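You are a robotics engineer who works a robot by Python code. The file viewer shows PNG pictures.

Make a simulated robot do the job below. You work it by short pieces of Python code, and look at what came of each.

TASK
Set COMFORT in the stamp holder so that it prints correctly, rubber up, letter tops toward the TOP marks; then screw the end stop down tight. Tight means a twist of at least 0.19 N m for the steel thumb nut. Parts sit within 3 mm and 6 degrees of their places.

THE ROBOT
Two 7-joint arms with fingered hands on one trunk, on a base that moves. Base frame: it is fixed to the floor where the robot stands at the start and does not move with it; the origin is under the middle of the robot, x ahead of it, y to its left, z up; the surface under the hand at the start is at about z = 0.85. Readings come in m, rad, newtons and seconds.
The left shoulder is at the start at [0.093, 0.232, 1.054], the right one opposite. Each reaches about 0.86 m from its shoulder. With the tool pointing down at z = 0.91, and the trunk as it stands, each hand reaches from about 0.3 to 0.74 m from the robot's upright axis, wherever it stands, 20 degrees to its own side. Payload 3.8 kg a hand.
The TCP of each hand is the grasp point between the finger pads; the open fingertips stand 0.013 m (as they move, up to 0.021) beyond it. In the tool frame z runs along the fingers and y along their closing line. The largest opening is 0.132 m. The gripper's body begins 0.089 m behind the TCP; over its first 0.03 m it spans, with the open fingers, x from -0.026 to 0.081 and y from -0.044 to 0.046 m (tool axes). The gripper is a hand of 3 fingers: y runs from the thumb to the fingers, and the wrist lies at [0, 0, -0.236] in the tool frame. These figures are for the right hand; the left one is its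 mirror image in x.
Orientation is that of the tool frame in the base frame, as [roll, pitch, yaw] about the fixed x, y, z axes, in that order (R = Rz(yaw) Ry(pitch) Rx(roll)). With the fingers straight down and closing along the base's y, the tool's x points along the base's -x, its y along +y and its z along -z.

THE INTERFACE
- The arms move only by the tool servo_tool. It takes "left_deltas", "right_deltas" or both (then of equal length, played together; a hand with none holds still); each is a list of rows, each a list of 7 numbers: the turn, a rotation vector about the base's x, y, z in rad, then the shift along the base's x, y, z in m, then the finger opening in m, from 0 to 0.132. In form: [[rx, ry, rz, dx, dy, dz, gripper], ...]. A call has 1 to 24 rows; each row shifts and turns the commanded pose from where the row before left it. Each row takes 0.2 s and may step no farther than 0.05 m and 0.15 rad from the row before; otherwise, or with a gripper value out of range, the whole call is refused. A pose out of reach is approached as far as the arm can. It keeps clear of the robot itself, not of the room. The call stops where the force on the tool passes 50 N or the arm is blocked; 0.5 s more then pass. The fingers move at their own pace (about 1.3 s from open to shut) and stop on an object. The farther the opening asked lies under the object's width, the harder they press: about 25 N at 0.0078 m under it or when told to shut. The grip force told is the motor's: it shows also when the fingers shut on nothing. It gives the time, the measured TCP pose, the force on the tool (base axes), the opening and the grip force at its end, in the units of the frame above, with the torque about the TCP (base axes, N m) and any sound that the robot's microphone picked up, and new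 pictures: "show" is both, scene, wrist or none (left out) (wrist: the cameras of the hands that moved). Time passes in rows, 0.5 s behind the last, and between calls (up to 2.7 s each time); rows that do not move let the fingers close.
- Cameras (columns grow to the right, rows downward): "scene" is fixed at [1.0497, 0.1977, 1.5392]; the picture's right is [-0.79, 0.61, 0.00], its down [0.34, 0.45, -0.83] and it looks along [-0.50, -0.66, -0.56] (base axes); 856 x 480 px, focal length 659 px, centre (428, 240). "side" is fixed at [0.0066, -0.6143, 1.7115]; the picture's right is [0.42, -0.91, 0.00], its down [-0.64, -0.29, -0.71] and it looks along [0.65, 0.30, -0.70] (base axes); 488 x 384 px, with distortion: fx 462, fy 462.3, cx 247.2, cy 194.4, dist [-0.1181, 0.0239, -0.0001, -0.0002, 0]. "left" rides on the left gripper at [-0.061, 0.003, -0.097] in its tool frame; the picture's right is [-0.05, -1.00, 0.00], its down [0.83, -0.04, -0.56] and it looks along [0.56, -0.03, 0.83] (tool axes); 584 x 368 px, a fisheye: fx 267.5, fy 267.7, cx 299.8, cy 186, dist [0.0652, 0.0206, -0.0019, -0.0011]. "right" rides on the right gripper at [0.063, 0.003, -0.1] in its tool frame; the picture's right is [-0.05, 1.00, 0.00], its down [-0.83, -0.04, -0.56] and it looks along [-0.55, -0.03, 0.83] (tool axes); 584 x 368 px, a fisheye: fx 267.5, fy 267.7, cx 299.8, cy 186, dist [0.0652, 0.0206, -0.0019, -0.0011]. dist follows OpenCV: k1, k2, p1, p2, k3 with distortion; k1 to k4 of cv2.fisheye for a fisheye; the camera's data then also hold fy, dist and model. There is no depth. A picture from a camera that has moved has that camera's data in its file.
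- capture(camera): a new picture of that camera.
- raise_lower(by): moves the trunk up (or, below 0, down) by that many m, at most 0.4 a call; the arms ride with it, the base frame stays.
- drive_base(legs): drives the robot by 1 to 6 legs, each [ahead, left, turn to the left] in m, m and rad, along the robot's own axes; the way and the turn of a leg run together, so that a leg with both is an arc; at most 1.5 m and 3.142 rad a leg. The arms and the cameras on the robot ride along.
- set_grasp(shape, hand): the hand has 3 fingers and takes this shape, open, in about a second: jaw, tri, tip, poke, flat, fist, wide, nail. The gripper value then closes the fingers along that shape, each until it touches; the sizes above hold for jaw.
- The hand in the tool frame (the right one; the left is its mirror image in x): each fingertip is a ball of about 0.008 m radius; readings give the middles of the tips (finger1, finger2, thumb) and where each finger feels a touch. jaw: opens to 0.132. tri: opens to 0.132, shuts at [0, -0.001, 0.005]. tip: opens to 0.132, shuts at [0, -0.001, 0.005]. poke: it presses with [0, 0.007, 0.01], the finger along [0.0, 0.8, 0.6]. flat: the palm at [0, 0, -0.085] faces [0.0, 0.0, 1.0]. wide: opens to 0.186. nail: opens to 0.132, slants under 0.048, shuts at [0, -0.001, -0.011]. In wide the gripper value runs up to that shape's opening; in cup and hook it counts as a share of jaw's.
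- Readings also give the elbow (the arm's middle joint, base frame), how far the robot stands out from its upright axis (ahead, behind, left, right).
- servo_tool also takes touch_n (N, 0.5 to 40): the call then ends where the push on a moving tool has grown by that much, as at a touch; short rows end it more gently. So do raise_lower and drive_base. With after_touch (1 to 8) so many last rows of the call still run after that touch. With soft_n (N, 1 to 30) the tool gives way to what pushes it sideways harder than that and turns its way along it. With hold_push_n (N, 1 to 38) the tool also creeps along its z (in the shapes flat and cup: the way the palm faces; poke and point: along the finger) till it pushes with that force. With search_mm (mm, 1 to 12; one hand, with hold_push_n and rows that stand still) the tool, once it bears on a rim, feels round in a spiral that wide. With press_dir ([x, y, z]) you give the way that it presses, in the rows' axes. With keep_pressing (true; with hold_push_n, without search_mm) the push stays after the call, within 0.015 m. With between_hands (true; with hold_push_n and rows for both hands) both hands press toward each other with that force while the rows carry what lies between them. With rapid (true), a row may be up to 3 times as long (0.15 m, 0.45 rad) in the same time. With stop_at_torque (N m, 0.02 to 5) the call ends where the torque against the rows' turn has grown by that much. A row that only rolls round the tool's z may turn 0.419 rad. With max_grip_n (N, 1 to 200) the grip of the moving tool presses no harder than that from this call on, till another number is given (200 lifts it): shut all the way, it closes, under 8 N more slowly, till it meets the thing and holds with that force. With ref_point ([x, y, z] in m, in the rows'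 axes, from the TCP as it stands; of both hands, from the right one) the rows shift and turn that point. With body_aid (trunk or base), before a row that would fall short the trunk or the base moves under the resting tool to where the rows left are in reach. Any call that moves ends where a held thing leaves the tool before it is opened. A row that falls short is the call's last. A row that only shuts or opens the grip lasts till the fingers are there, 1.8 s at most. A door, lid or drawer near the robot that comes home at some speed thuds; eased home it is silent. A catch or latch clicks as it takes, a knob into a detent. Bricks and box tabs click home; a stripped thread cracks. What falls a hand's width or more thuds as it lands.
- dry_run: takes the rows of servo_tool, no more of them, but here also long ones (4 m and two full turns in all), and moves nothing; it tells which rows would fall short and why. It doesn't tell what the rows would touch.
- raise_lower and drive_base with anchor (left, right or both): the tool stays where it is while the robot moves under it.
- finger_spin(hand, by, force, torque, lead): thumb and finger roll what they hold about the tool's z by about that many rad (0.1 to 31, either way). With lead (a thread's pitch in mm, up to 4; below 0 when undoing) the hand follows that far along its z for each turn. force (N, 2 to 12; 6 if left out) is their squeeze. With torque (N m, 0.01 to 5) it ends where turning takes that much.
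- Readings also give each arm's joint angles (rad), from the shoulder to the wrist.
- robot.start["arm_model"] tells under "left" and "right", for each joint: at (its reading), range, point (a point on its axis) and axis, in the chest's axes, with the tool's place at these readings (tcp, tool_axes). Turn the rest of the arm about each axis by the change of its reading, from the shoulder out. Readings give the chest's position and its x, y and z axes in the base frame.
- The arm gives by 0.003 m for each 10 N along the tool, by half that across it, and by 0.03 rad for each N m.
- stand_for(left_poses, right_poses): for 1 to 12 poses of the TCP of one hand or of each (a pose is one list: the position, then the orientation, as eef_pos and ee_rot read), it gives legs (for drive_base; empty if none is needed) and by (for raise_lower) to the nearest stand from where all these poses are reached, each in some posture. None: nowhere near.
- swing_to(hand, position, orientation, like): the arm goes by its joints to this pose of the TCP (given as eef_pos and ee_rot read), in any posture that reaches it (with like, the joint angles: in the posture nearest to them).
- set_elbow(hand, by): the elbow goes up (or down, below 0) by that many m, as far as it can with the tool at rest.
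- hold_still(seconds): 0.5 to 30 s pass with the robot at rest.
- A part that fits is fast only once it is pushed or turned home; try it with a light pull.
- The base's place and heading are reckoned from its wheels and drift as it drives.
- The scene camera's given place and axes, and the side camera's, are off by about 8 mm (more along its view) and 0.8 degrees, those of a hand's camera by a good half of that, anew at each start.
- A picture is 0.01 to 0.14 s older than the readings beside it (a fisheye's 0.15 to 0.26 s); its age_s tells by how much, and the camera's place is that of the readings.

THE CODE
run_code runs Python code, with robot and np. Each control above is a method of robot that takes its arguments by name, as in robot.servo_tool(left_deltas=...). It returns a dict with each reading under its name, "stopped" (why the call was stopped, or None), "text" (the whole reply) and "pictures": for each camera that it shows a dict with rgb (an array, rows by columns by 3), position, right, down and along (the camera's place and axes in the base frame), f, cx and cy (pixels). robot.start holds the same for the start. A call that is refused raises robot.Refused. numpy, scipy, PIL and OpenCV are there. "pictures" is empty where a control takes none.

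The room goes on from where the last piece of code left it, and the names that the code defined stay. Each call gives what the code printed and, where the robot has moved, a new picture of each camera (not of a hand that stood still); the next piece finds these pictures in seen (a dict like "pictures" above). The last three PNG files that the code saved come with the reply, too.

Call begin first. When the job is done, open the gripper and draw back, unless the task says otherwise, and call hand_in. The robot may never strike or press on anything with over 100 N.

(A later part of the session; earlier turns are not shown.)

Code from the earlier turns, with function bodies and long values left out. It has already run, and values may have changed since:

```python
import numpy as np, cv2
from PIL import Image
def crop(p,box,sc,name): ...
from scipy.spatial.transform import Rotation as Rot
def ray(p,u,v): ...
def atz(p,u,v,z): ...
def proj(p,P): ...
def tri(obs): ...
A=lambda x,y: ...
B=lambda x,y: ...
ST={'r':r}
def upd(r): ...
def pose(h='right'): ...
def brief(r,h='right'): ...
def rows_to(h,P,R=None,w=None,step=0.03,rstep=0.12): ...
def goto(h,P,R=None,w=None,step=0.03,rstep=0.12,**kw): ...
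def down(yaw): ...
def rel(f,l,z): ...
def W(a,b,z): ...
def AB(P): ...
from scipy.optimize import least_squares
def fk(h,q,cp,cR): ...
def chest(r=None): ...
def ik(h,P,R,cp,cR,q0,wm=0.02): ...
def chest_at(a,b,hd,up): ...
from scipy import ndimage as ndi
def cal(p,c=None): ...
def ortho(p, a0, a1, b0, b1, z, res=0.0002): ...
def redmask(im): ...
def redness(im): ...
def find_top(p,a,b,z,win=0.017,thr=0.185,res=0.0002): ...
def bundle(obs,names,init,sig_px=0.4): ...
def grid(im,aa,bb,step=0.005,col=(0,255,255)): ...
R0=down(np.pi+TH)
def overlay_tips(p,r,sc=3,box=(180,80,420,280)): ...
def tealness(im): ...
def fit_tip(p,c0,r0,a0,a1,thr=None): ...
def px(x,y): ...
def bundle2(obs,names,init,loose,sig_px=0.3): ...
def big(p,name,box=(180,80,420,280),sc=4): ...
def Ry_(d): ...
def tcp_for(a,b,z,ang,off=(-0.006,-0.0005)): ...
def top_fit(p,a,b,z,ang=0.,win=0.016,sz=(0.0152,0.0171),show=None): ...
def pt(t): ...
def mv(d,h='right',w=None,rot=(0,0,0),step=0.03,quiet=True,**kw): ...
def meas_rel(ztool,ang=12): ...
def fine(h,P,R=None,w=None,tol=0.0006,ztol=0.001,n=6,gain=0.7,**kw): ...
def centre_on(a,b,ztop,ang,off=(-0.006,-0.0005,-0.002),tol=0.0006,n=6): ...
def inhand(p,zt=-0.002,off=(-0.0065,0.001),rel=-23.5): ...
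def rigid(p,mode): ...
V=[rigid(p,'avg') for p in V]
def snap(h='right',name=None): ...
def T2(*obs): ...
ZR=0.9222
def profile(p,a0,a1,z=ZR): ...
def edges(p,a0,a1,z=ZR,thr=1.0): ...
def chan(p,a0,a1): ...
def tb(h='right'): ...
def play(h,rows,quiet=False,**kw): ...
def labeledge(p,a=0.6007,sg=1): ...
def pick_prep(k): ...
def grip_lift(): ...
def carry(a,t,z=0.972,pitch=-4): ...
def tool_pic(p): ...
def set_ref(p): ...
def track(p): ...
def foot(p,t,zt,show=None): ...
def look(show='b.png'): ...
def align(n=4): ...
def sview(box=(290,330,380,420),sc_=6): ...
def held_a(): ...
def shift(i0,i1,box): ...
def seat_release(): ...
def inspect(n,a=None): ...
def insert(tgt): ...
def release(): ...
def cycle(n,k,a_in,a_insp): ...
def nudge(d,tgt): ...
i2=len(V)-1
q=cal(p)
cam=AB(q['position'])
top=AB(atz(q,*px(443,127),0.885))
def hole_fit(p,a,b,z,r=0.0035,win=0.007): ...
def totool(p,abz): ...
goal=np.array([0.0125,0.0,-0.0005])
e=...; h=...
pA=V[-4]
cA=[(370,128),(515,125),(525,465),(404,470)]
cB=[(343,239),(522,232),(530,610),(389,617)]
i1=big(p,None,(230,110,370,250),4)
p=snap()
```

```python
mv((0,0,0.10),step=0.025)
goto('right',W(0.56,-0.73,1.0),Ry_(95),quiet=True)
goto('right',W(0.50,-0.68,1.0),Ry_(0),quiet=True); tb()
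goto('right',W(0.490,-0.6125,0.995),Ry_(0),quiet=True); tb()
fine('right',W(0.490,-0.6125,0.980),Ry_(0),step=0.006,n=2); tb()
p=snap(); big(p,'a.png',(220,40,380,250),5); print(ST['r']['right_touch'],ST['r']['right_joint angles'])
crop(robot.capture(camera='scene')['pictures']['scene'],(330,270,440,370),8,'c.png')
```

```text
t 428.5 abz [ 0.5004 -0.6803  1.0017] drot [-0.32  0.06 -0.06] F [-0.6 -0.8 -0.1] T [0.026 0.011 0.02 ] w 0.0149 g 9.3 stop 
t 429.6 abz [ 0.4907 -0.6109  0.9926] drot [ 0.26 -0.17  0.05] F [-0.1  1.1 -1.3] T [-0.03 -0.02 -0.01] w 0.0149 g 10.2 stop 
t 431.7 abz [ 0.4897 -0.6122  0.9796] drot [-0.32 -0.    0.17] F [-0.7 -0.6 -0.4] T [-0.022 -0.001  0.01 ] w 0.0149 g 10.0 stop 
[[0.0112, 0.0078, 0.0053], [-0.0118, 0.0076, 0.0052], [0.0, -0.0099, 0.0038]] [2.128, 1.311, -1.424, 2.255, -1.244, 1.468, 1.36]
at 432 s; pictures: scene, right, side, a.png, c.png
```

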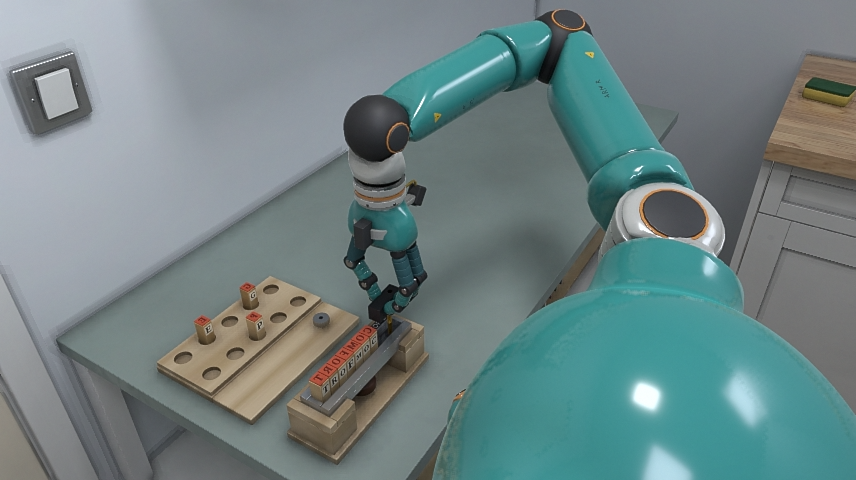

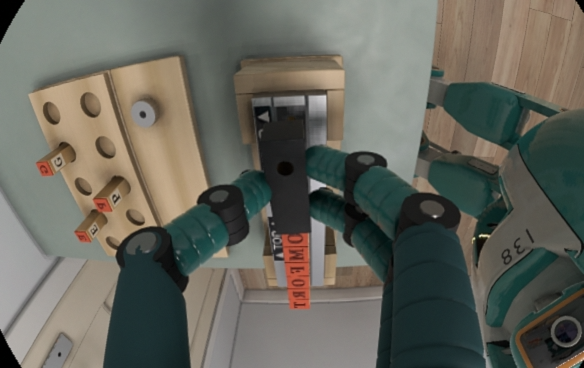

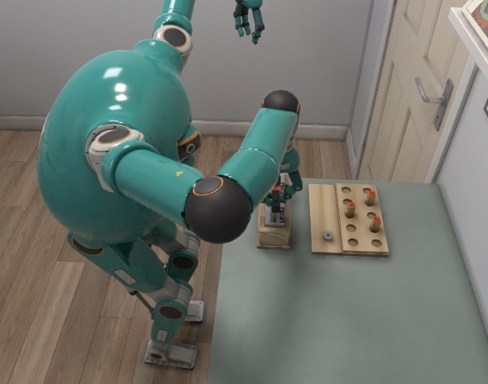

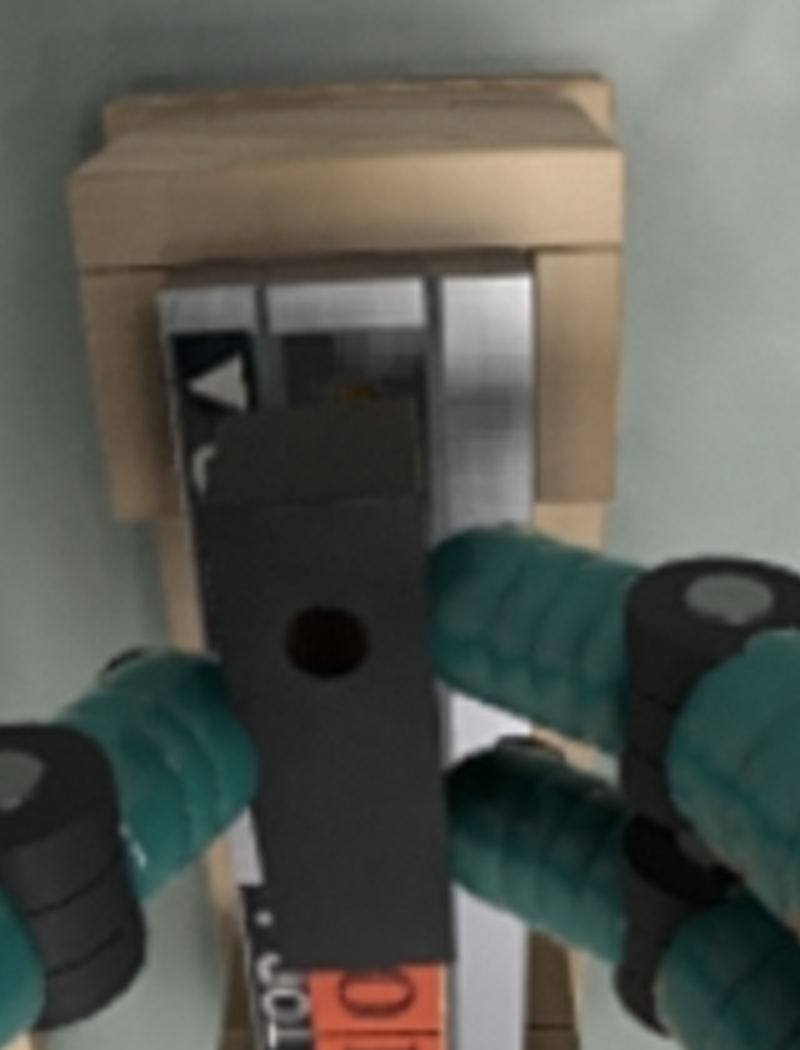

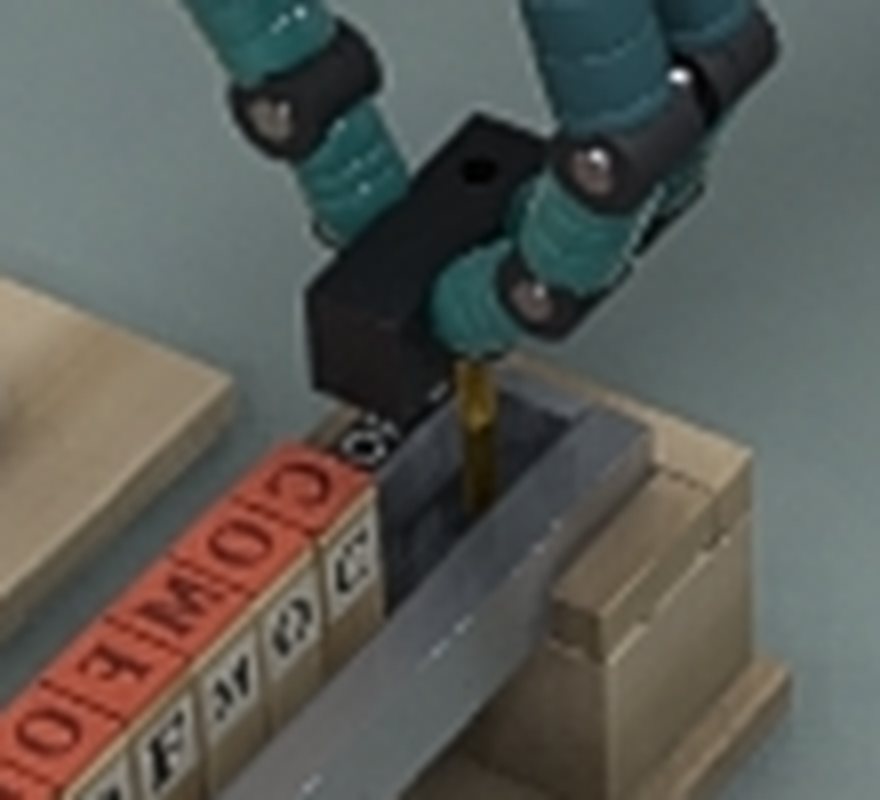

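```python
def pxo(x,y,o,sc_): return (o[0]+(x+.5)/sc_-.5,o[1]+(y+.5)/sc_-.5)
def fit_stop(p,c_top,c_bot,hole,H=None):
    # model in tool axes: x toward the hole end, y toward the fingers, z down
    def pts(x):
        h=x[6] if H is None else H
        m=np.array([[.025,-.00865,0],[.025,.00865,0],[-.025,.00865,0],[-.025,-.00865,0],[.025,-.00865,h],[.025,.00865,h],[.0126,0,0]])
        return Rot.from_rotvec(x[3:6]).apply(m)+x[:3]
    uv=np.array(c_top+c_bot+[hole]); q=cal(p)
    f=lambda x:np.r_[(proj(q,p['tcp']+p['R'].apply(pts(x)))-uv).ravel()/0.3,x[2]/0.001,x[3:6]/0.03,(x[6]-0.023)/0.003]
    o=least_squares(f,np.r_[np.zeros(6),0.022],x_scale=0.001); print('fit',o.x[:3],np.degrees(o.x[3:6]),o.x[6],np.round(o.fun[:14]*0.3,1)); return o.x
pL=V[-2]; o4=(230,110)
x_pre=fit_stop(V[-4],[px(*c) for c in cB],[px(363,168),px(513,161)],px(437,349))
Hs=x_pre[6]
xs=fit_stop(pL,[pxo(x-560,y,o4,4) for x,y in [(682,127),(861,118),(885,492),(743,501)]],[pxo(x-560,y,o4,4) for x,y in [(703,53),(852,42)]],pxo(780-560,231,o4,4),Hs)
print('hole px then',pxo(220,231,o4,4),'now',pxo(326,641,(220,40),5),'far corner then',pxo(325,492,o4,4),'now',pxo(455,962,(220,40),5))
def stop_state(p,xs):
    Rs=Rot.from_rotvec(xs[3:6]); f=lambda m:AB(p['tcp']+p['R'].apply(Rs.apply(m)+xs[:3]))
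    ht,hb,nb=f([.0126,0,0]),f([.0126,0,Hs]),f([-.025,0,Hs])
    print('hole top',ht,'hole bottom',hb,'nose bottom',nb,'yaw %.1f'%np.degrees(np.arctan2(nb[1]-hb[1],nb[0]-hb[0])))
    return ht,hb,nb
stop_state(p,xs)
def holder_end(p):
    im,aa,bb=ortho(cal(p),0.455,0.475,-0.645,-0.582,ZR,0.0001); g=im.astype(float).mean(-1)
    ea=[]
    for b0,b1 in((-0.633,-0.626),(-0.601,-0.594)):
        v=ndi.gaussian_filter1d(g[(bb>b0)&(bb<b1)].mean(0),2); m=np.abs(aa-0.4628)<0.003; ea.append(aa[m][np.argmin(np.gradient(v)[m])])
    a0=np.mean(ea); v=ndi.gaussian_filter1d(g[:,(aa>a0+0.001)&(aa<a0+0.004)].mean(1),2); gr=np.gradient(v)
    e0=bb[np.abs(bb+0.635)<0.003][np.argmax(gr[np.abs(bb+0.635)<0.003])]; e1=bb[np.abs(bb+0.5915)<0.003][np.argmin(gr[np.abs(bb+0.5915)<0.003])]
    return a0,(e0+e1)/2,e1-e0,ea
print('ref view',holder_end(V[i2]),'stud',hole_fit({**V[i2],'rgb':255-V[i2]['rgb']},0.4828,-0.613,0.9404,r=0.0021,win=0.005))
print('now',holder_end(p))
```

```text
fit [ 0.0004  0.0005 -0.0006] [0.1612 0.1614 0.2848] 0.020617271219980762 [ 0.   0.3 -0.4  0.1 -0.2  0.4  0.  -0.2 -0.2 -0.   0.1 -0.1  0.6 -0.5]
fit [ 0.0002 -0.0009 -0.0009] [ 0.7069  0.6087 -1.2083] 0.023 [-0.   0.4 -0.4 -0.7 -0.5  0.1  0.1 -0.2 -0.2  0.1  0.4 -0.   0.6  0.2]
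hole px then (284.625, 167.375) now (284.8, 167.8) far corner then (310.875, 232.625) now (310.6, 232.0)
hole top [ 0.4772 -0.6135  0.9804] hole bottom [ 0.477  -0.6138  0.9598] nose bottom [ 0.5146 -0.613   0.9593] yaw 1.3
ref view (np.float64(0.4631500000000013), np.float64(-0.6130000000000035), np.float64(0.04319999999999524), [np.float64(0.4630000000000013), np.float64(0.46330000000000127)]) stud [ 0.4826 -0.6132  0.9404]
now (np.float64(0.46235000000000137), np.float64(-0.6137500000000035), np.float64(0.04349999999999521), [np.float64(0.4621000000000014), np.float64(0.46260000000000134)])
at 432 s; pictures: none, as the robot has not moved
```

```python
def stop_look():
    p=snap(); Rs=Rot.from_rotvec(xs[3:6])
    C=AB(p['tcp']+p['R'].apply(Rs.apply([.0126,0,0])+xs[:3]))
    h=hole_fit(p,*C,win=0.006); sh=h-C
    ht,hb,nb=stop_state(p,xs); he=holder_end(p)
    stud=np.array([he[0]+0.0195,he[1]-0.0002]); e=stud-(hb+sh)[:2]
    print('   in-hand shift',sh,'stud',stud,'w %.4f'%he[2],'err',e)
    return p,e,hb
goto('right',pose()[0]+W(0,0,-0.015),Ry_(-1.1),step=0.004,touch_n=2.5,quiet=True); tb()
for i in range(6):
    p,e,hb=stop_look()
    if abs(e[0]-0.0002)<0.0005 and abs(e[1])<0.0005: break
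    if i<5:
        r=mv((0.75*(e[0]-0.0002),0.75*e[1],np.clip(0.9438-hb[2],-0.001,0.001)),step=0.0015,touch_n=2.5)
        if r['stopped']: tb(); break
big(p,'a.png',(220,40,380,250),5)
crop(robot.capture(camera='scene')['pictures']['scene'],(330,270,440,370),8,'c.png')
```

```text
t 433.4 abz [ 0.4911 -0.6121  0.9641] drot [-0.03  0.11 -1.15] F [-0.5  0.2 -0.3] T [ 0.008  0.018 -0.04 ] w 0.0149 g 10.1 stop 
hole top [ 0.4777 -0.6127  0.965 ] hole bottom [ 0.4774 -0.613   0.9444] nose bottom [ 0.515  -0.613   0.9439] yaw 0.0
   in-hand shift [ 0.0003 -0.0002  0.    ] stud [ 0.4819 -0.6144] w 0.0437 err [ 0.0042 -0.0012]
hole top [ 0.4797 -0.6136  0.9651] hole bottom [ 0.4794 -0.6138  0.9445] nose bottom [ 0.517  -0.6138  0.9439] yaw -0.0
   in-hand shift [ 0.0003 -0.0001  0.    ] stud [ 0.4819 -0.613 ] w 0.0437 err [0.0021 0.001 ]
hole top [ 0.482  -0.6132  0.9633] hole bottom [ 0.4817 -0.6134  0.9427] nose bottom [ 0.5193 -0.6134  0.9421] yaw 0.0
   in-hand shift [ 0.0003 -0.0001  0.    ] stud [ 0.4819 -0.6138] w 0.0436 err [-0.0001 -0.0003]
at 437 s; pictures: scene, right, side, a.png, c.png
```

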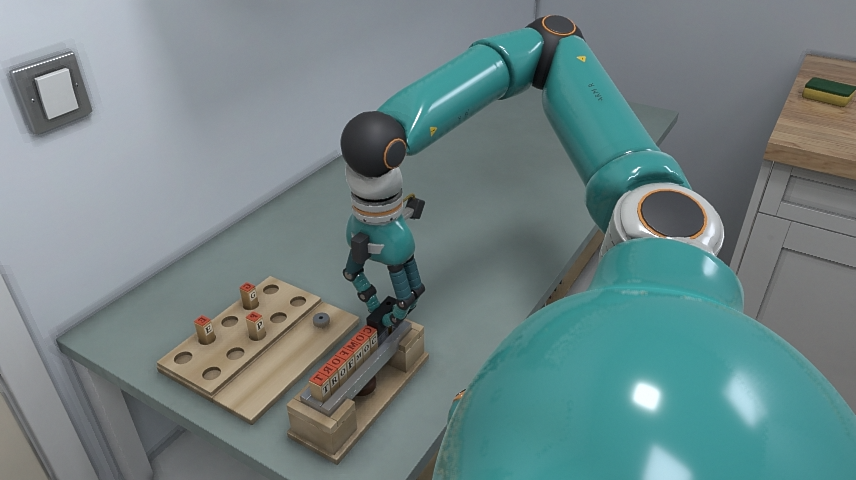

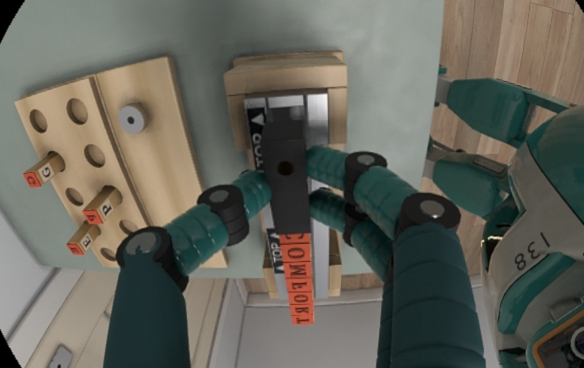

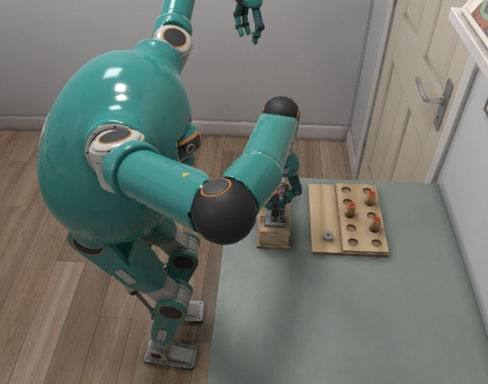

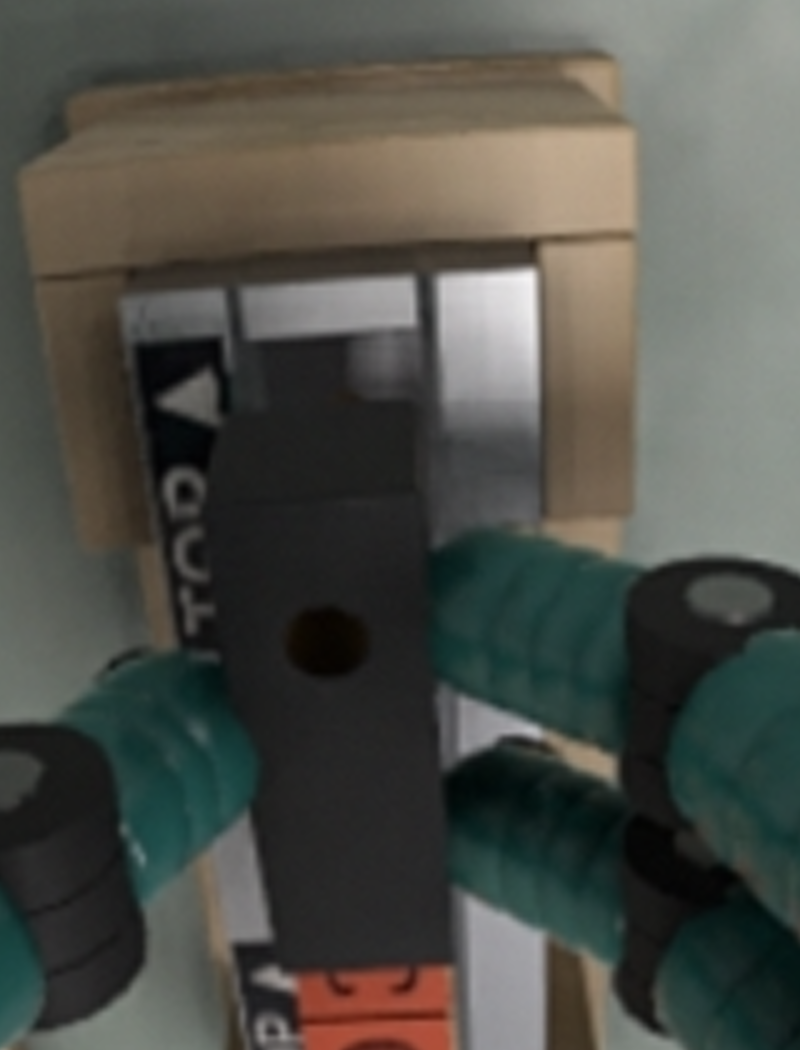

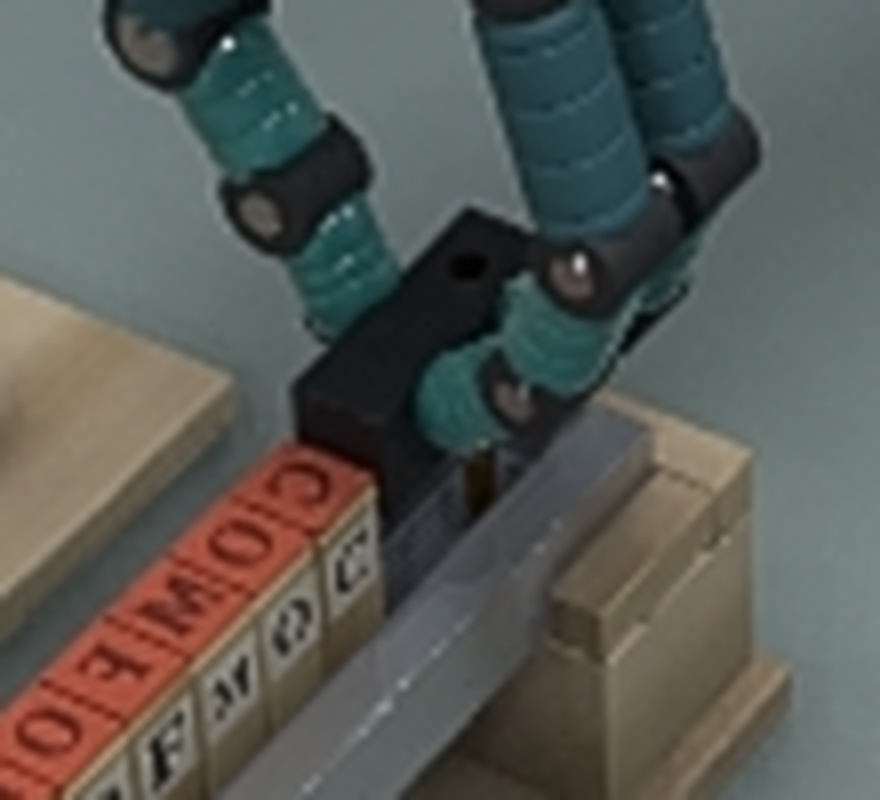

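```python
r=mv((0,-0.0002,-0.012),step=0.001,touch_n=2.0); tb()
p,e,hb=stop_look()
big(p,'a.png',(220,40,380,250),5)
crop(robot.capture(camera='scene')['pictures']['scene'],(330,270,440,370),8,'c.png')
```

```text
t 439.7 abz [ 0.4932 -0.6121  0.9517] drot [-0.03  0.23 -1.15] F [ 0.9 -0.  -0.7] T [0. 0. 0.] w 0.0143 g 9.4 stop 
hole top [ 0.4804 -0.6133  0.9523] hole bottom [ 0.4801 -0.6136  0.9316] nose bottom [ 0.5177 -0.6136  0.9311] yaw 0.0
   in-hand shift [0.     0.0004 0.    ] stud [ 0.4812 -0.6139] w 0.0435 err [ 0.0011 -0.0007]
at 440 s; pictures: scene, right, side, a.png, c.png
```

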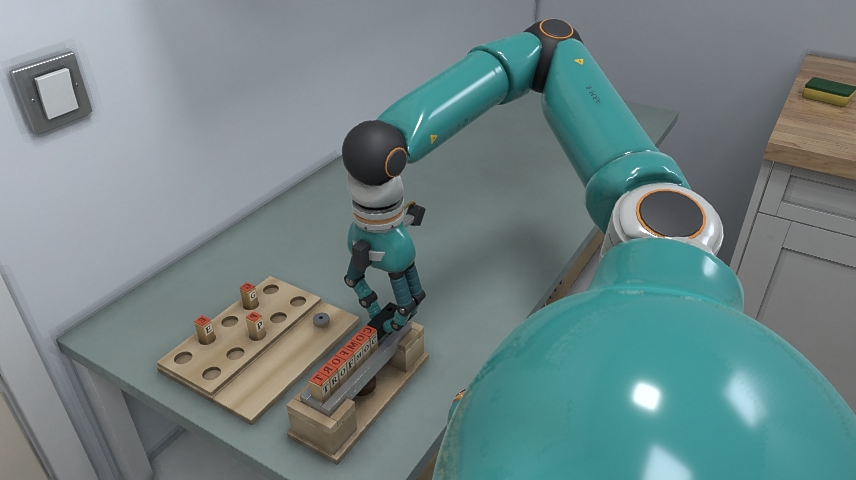

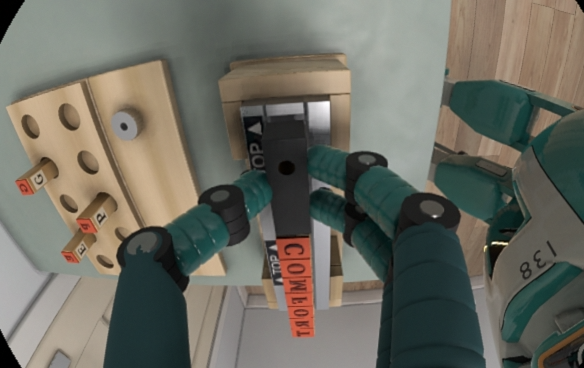

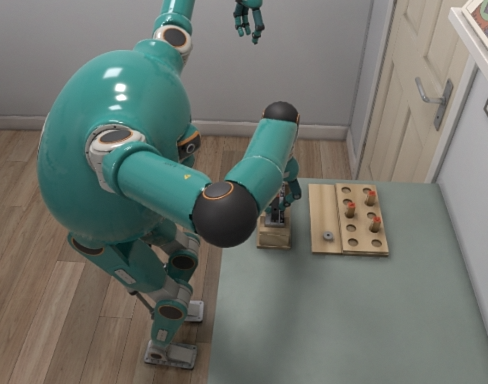

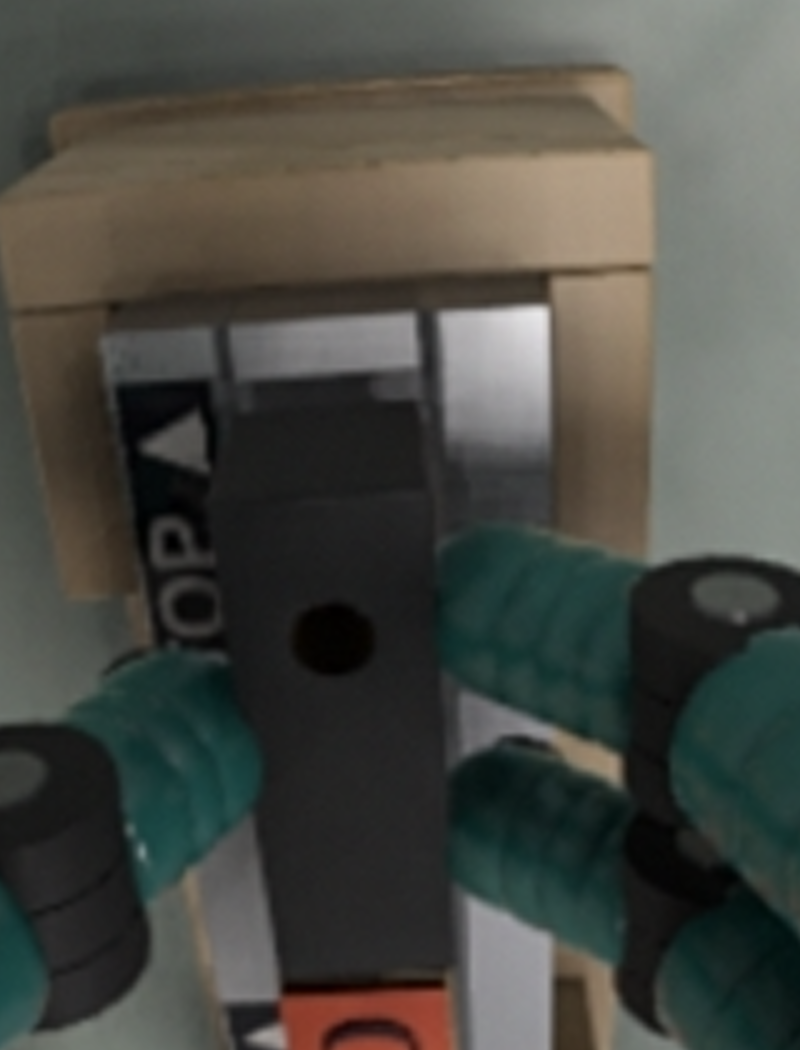

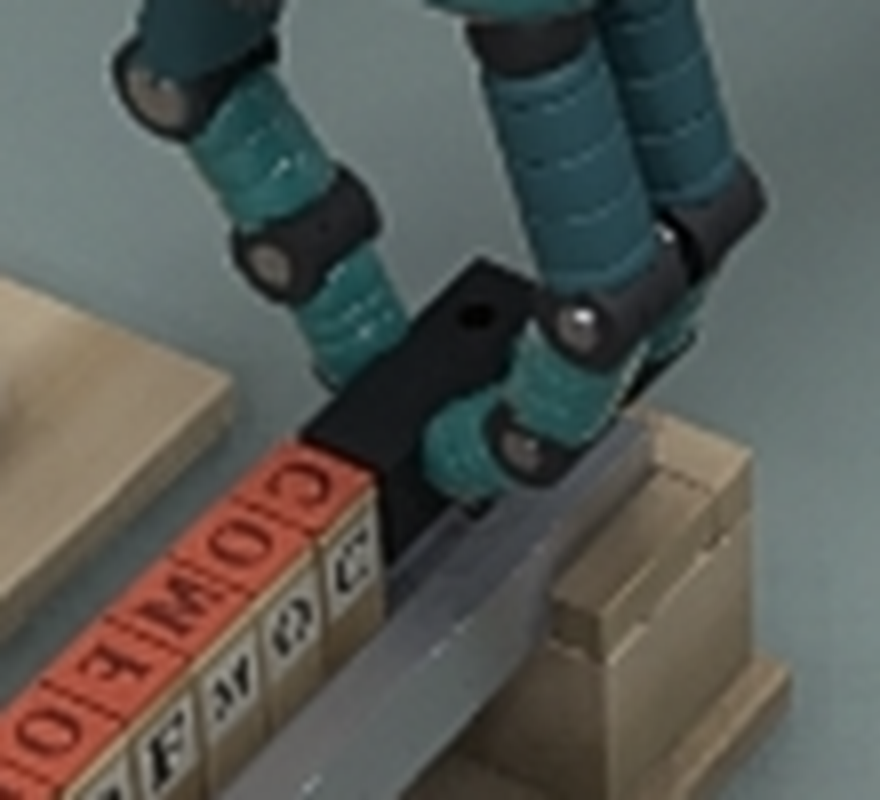

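```python
r=mv((0.0006,-0.0004,-0.005),step=0.001,touch_n=2.5); tb()
if not r['stopped']:
    r=mv((0,0,-0.014),step=0.001,touch_n=2.5); tb()
p,e,hb=stop_look(); print(ST['r'].get('right_touch'))
big(p,'a.png',(220,40,380,250),5)
crop(robot.capture(camera='scene')['pictures']['scene'],(330,270,440,370),8,'c.png')
```

```text
t 441.5 abz [ 0.494  -0.6126  0.9492] drot [-0.03  0.23 -1.15] F [0.3 0.6 0.4] T [-0.03 -0.02 -0.05] w 0.0142 g 9.7 stop stopped in row 4 (right hand): the force on the tool changed by as much as 
hole top [ 0.4811 -0.6134  0.9511] hole bottom [ 0.4808 -0.6137  0.9305] nose bottom [ 0.5184 -0.6137  0.9299] yaw -0.0
   in-hand shift [0.0001 0.0004 0.    ] stud [ 0.4812 -0.6135] w 0.0436 err [ 0.0003 -0.0002]
[[0.0109, 0.0084, 0.0053], [-0.0119, 0.0083, 0.0053], [0.0001, -0.0099, 0.0043]]
at 442 s; pictures: scene, side, a.png, c.png
```

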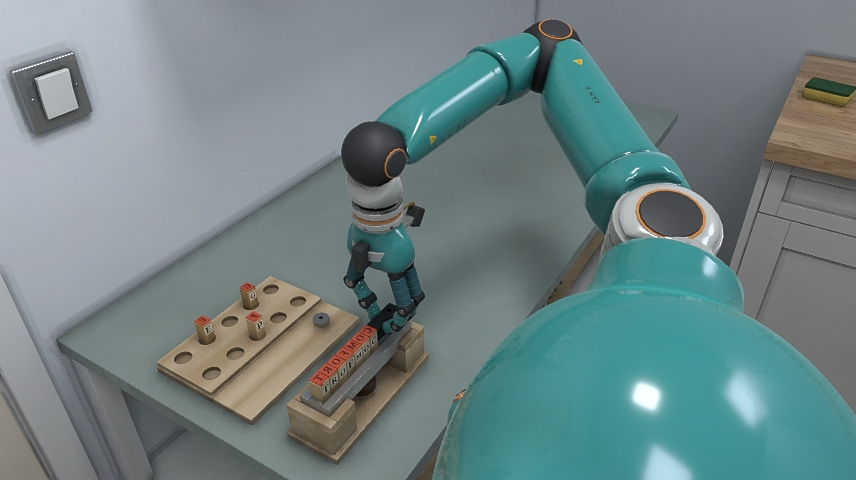

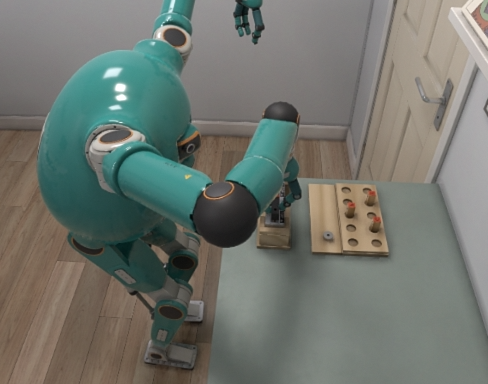

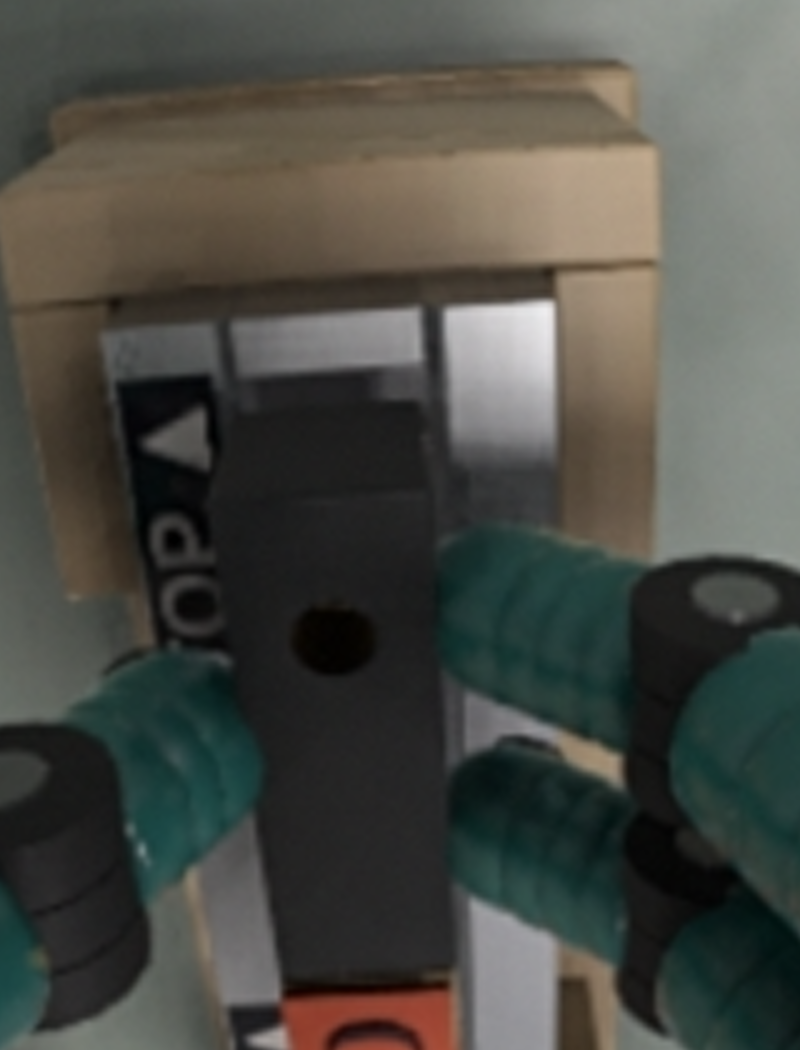

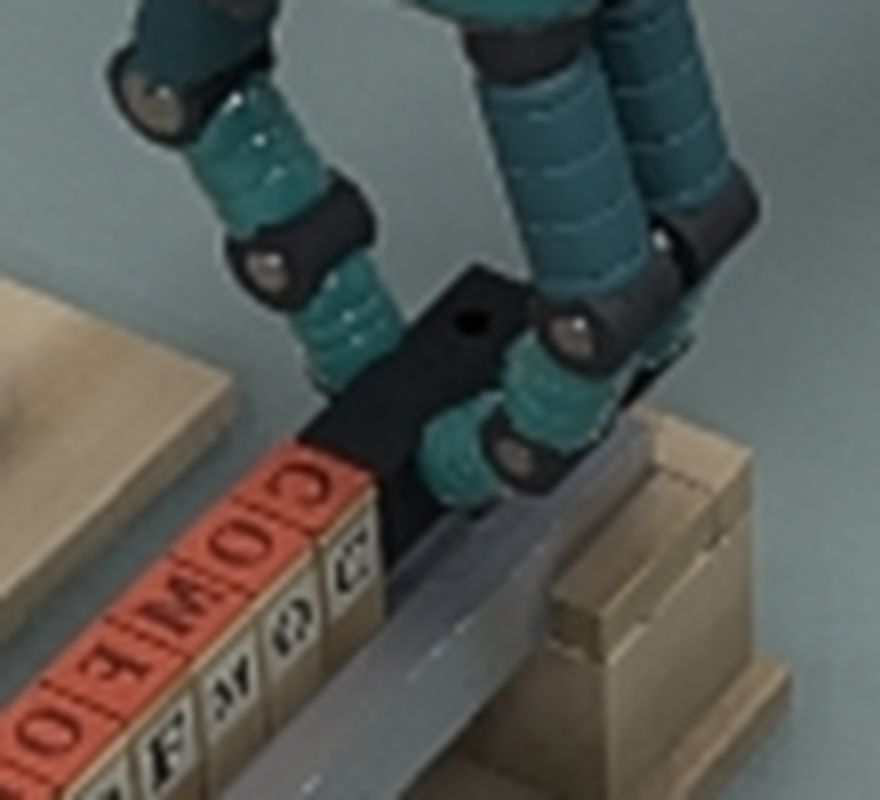

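```python
r=mv((0,0,-0.016),step=0.001,touch_n=3.0); tb()
upd(robot.hold_still(seconds=1)); print(AB(ST['r']['right_mean force']))
p,e,hb=stop_look(); print(ST['r'].get('right_touch'))
big(p,'a.png',(220,40,380,250),5)
crop(robot.capture(camera='scene')['pictures']['scene'],(330,270,440,370),8,'c.png')
```

```text
t 445.9 abz [ 0.4945 -0.6119  0.9373] drot [-0.03  0.23 -1.15] F [ 0.3 -1.   0.1] T [-0.026 -0.011 -0.04 ] w 0.0142 g 10.0 stop stopped in row 16 (right hand): the force on the tool changed by as much as
[ 0.3248 -0.5931  0.4   ]
hole top [ 0.4812 -0.6123  0.9384] hole bottom [ 0.4809 -0.6126  0.9178] nose bottom [ 0.5185 -0.6126  0.9173] yaw -0.0
   in-hand shift [0.0016 0.0016 0.    ] stud [ 0.4821 -0.6134] w 0.0439 err [-0.0005 -0.0024]
[[0.0104, 0.0079, 0.0055], [-0.0121, 0.0074, 0.0054], [0.0001, -0.0105, 0.0043]]
at 447 s; pictures: scene, right, side, a.png, c.png
```

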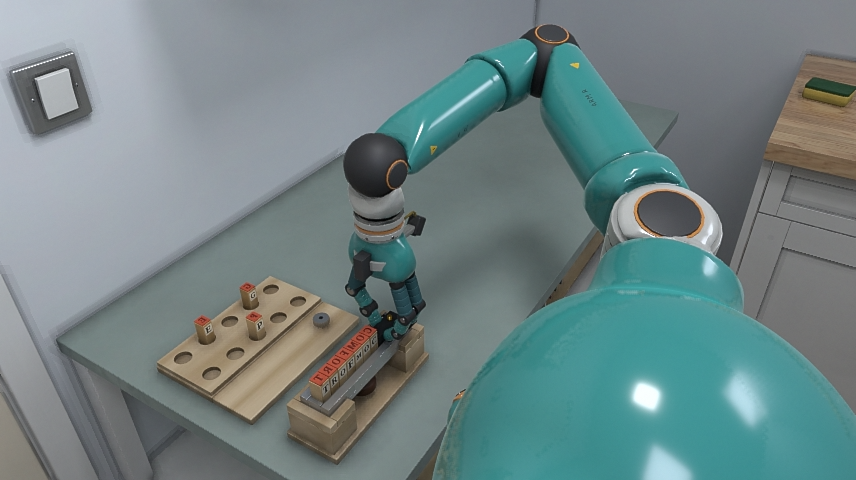

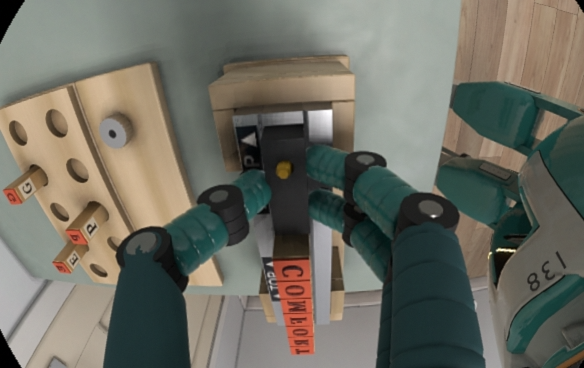

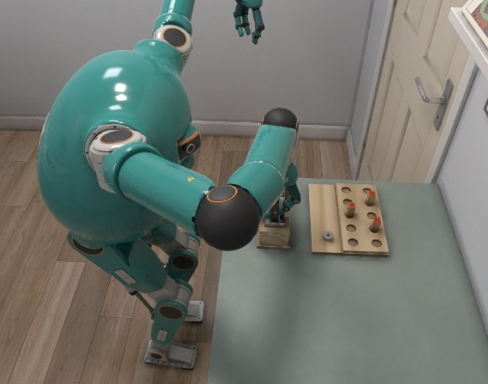

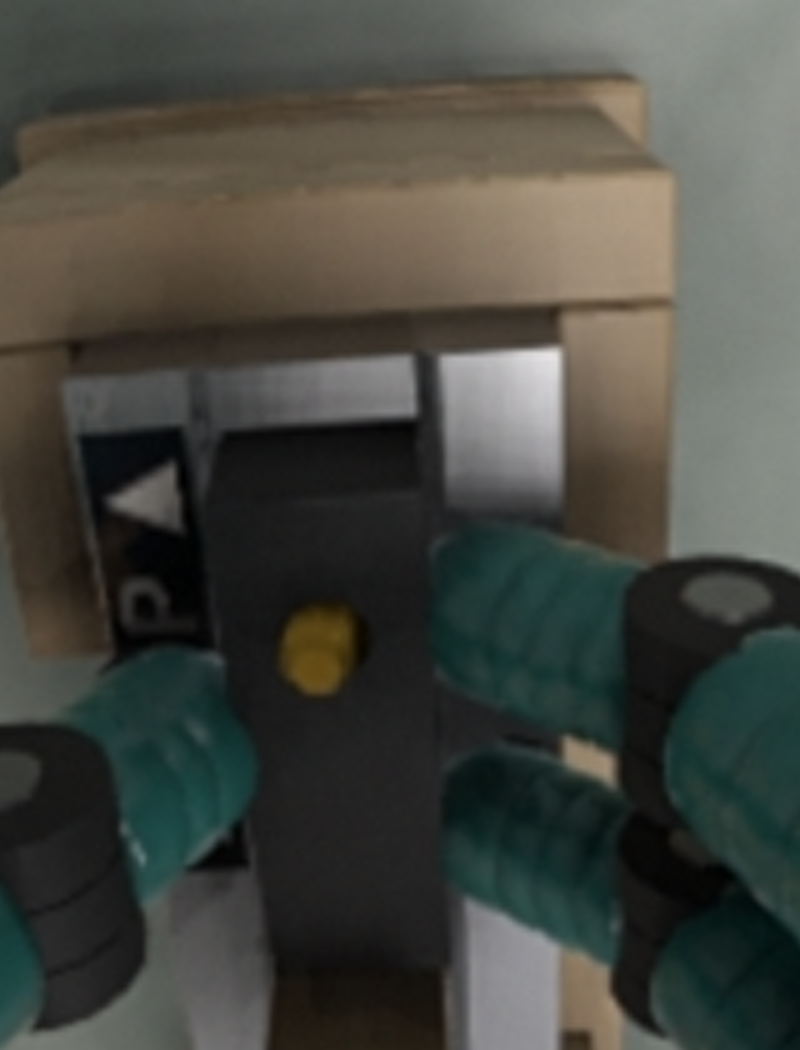

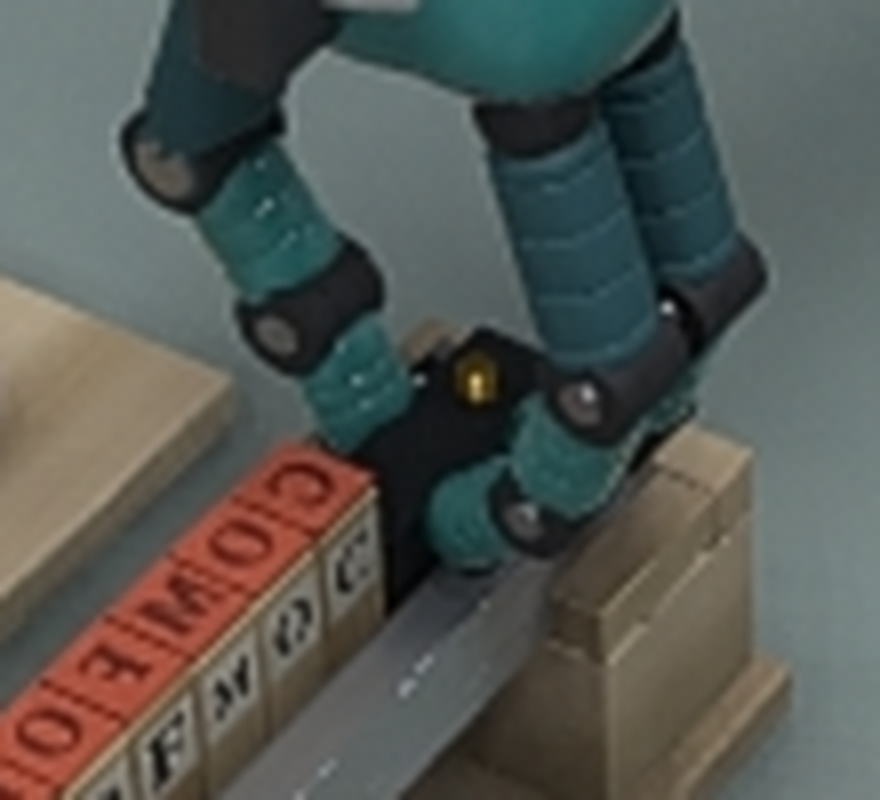

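```python
mv((0,0,0.001))
r=play('right',[[0,0,0,0,0,0,0.03]]); tb()
p=snap(); big(p,'a.png',(220,40,380,250),5); iA=len(V)-1
mv((0,0,0.04),step=0.008,touch_n=4); tb()
goto('right',W(0.535,-0.618,0.985),R0,0.04,quiet=True); p=snap(); iB=len(V)-1
Image.fromarray(np.vstack([grid(*ortho(cal(V[i]),0.455,0.545,-0.632,-0.595,0.930,0.000075)) for i in (iA,iB)])).save('b.png')
goto('right',W(0.478,-0.70,0.99),R0,0.04,quiet=True)
crop(robot.capture(camera='scene')['pictures']['scene'],(330,270,440,370),8,'c.png')
```

```text
t 449.2 pos [ 0.6936 -0.3712  0.9369] rot [-180.    -0.2 -158.3] F [-0.2, 0.1, 0.3] T [0.01, 0.02, 0.0] w 0.0292 g 0.2 stop None
    left_mean force: [-0.14, -0.09, 0.36] | right_mean force: [-0.07, 0.0, -0.33] | right joints allow a turn about the tool's z of: [1.571, -4.363]
t 449.2 abz [ 0.4945 -0.6118  0.9369] drot [-0.03  0.23 -1.15] F [-0.1  0.2  0.3] T [0.017 0.015 0.   ] w 0.0292 g 0.2 stop 
t 451.7 abz [ 0.4942 -0.6113  0.9778] drot [-0.03  0.23 -1.27] F [-0.1  0.7  0.1] T [-0.012  0.049  0.01 ] w 0.0299 g 0.1 stop
at 454 s; pictures: scene, right, side, a.png, b.png, c.png
```

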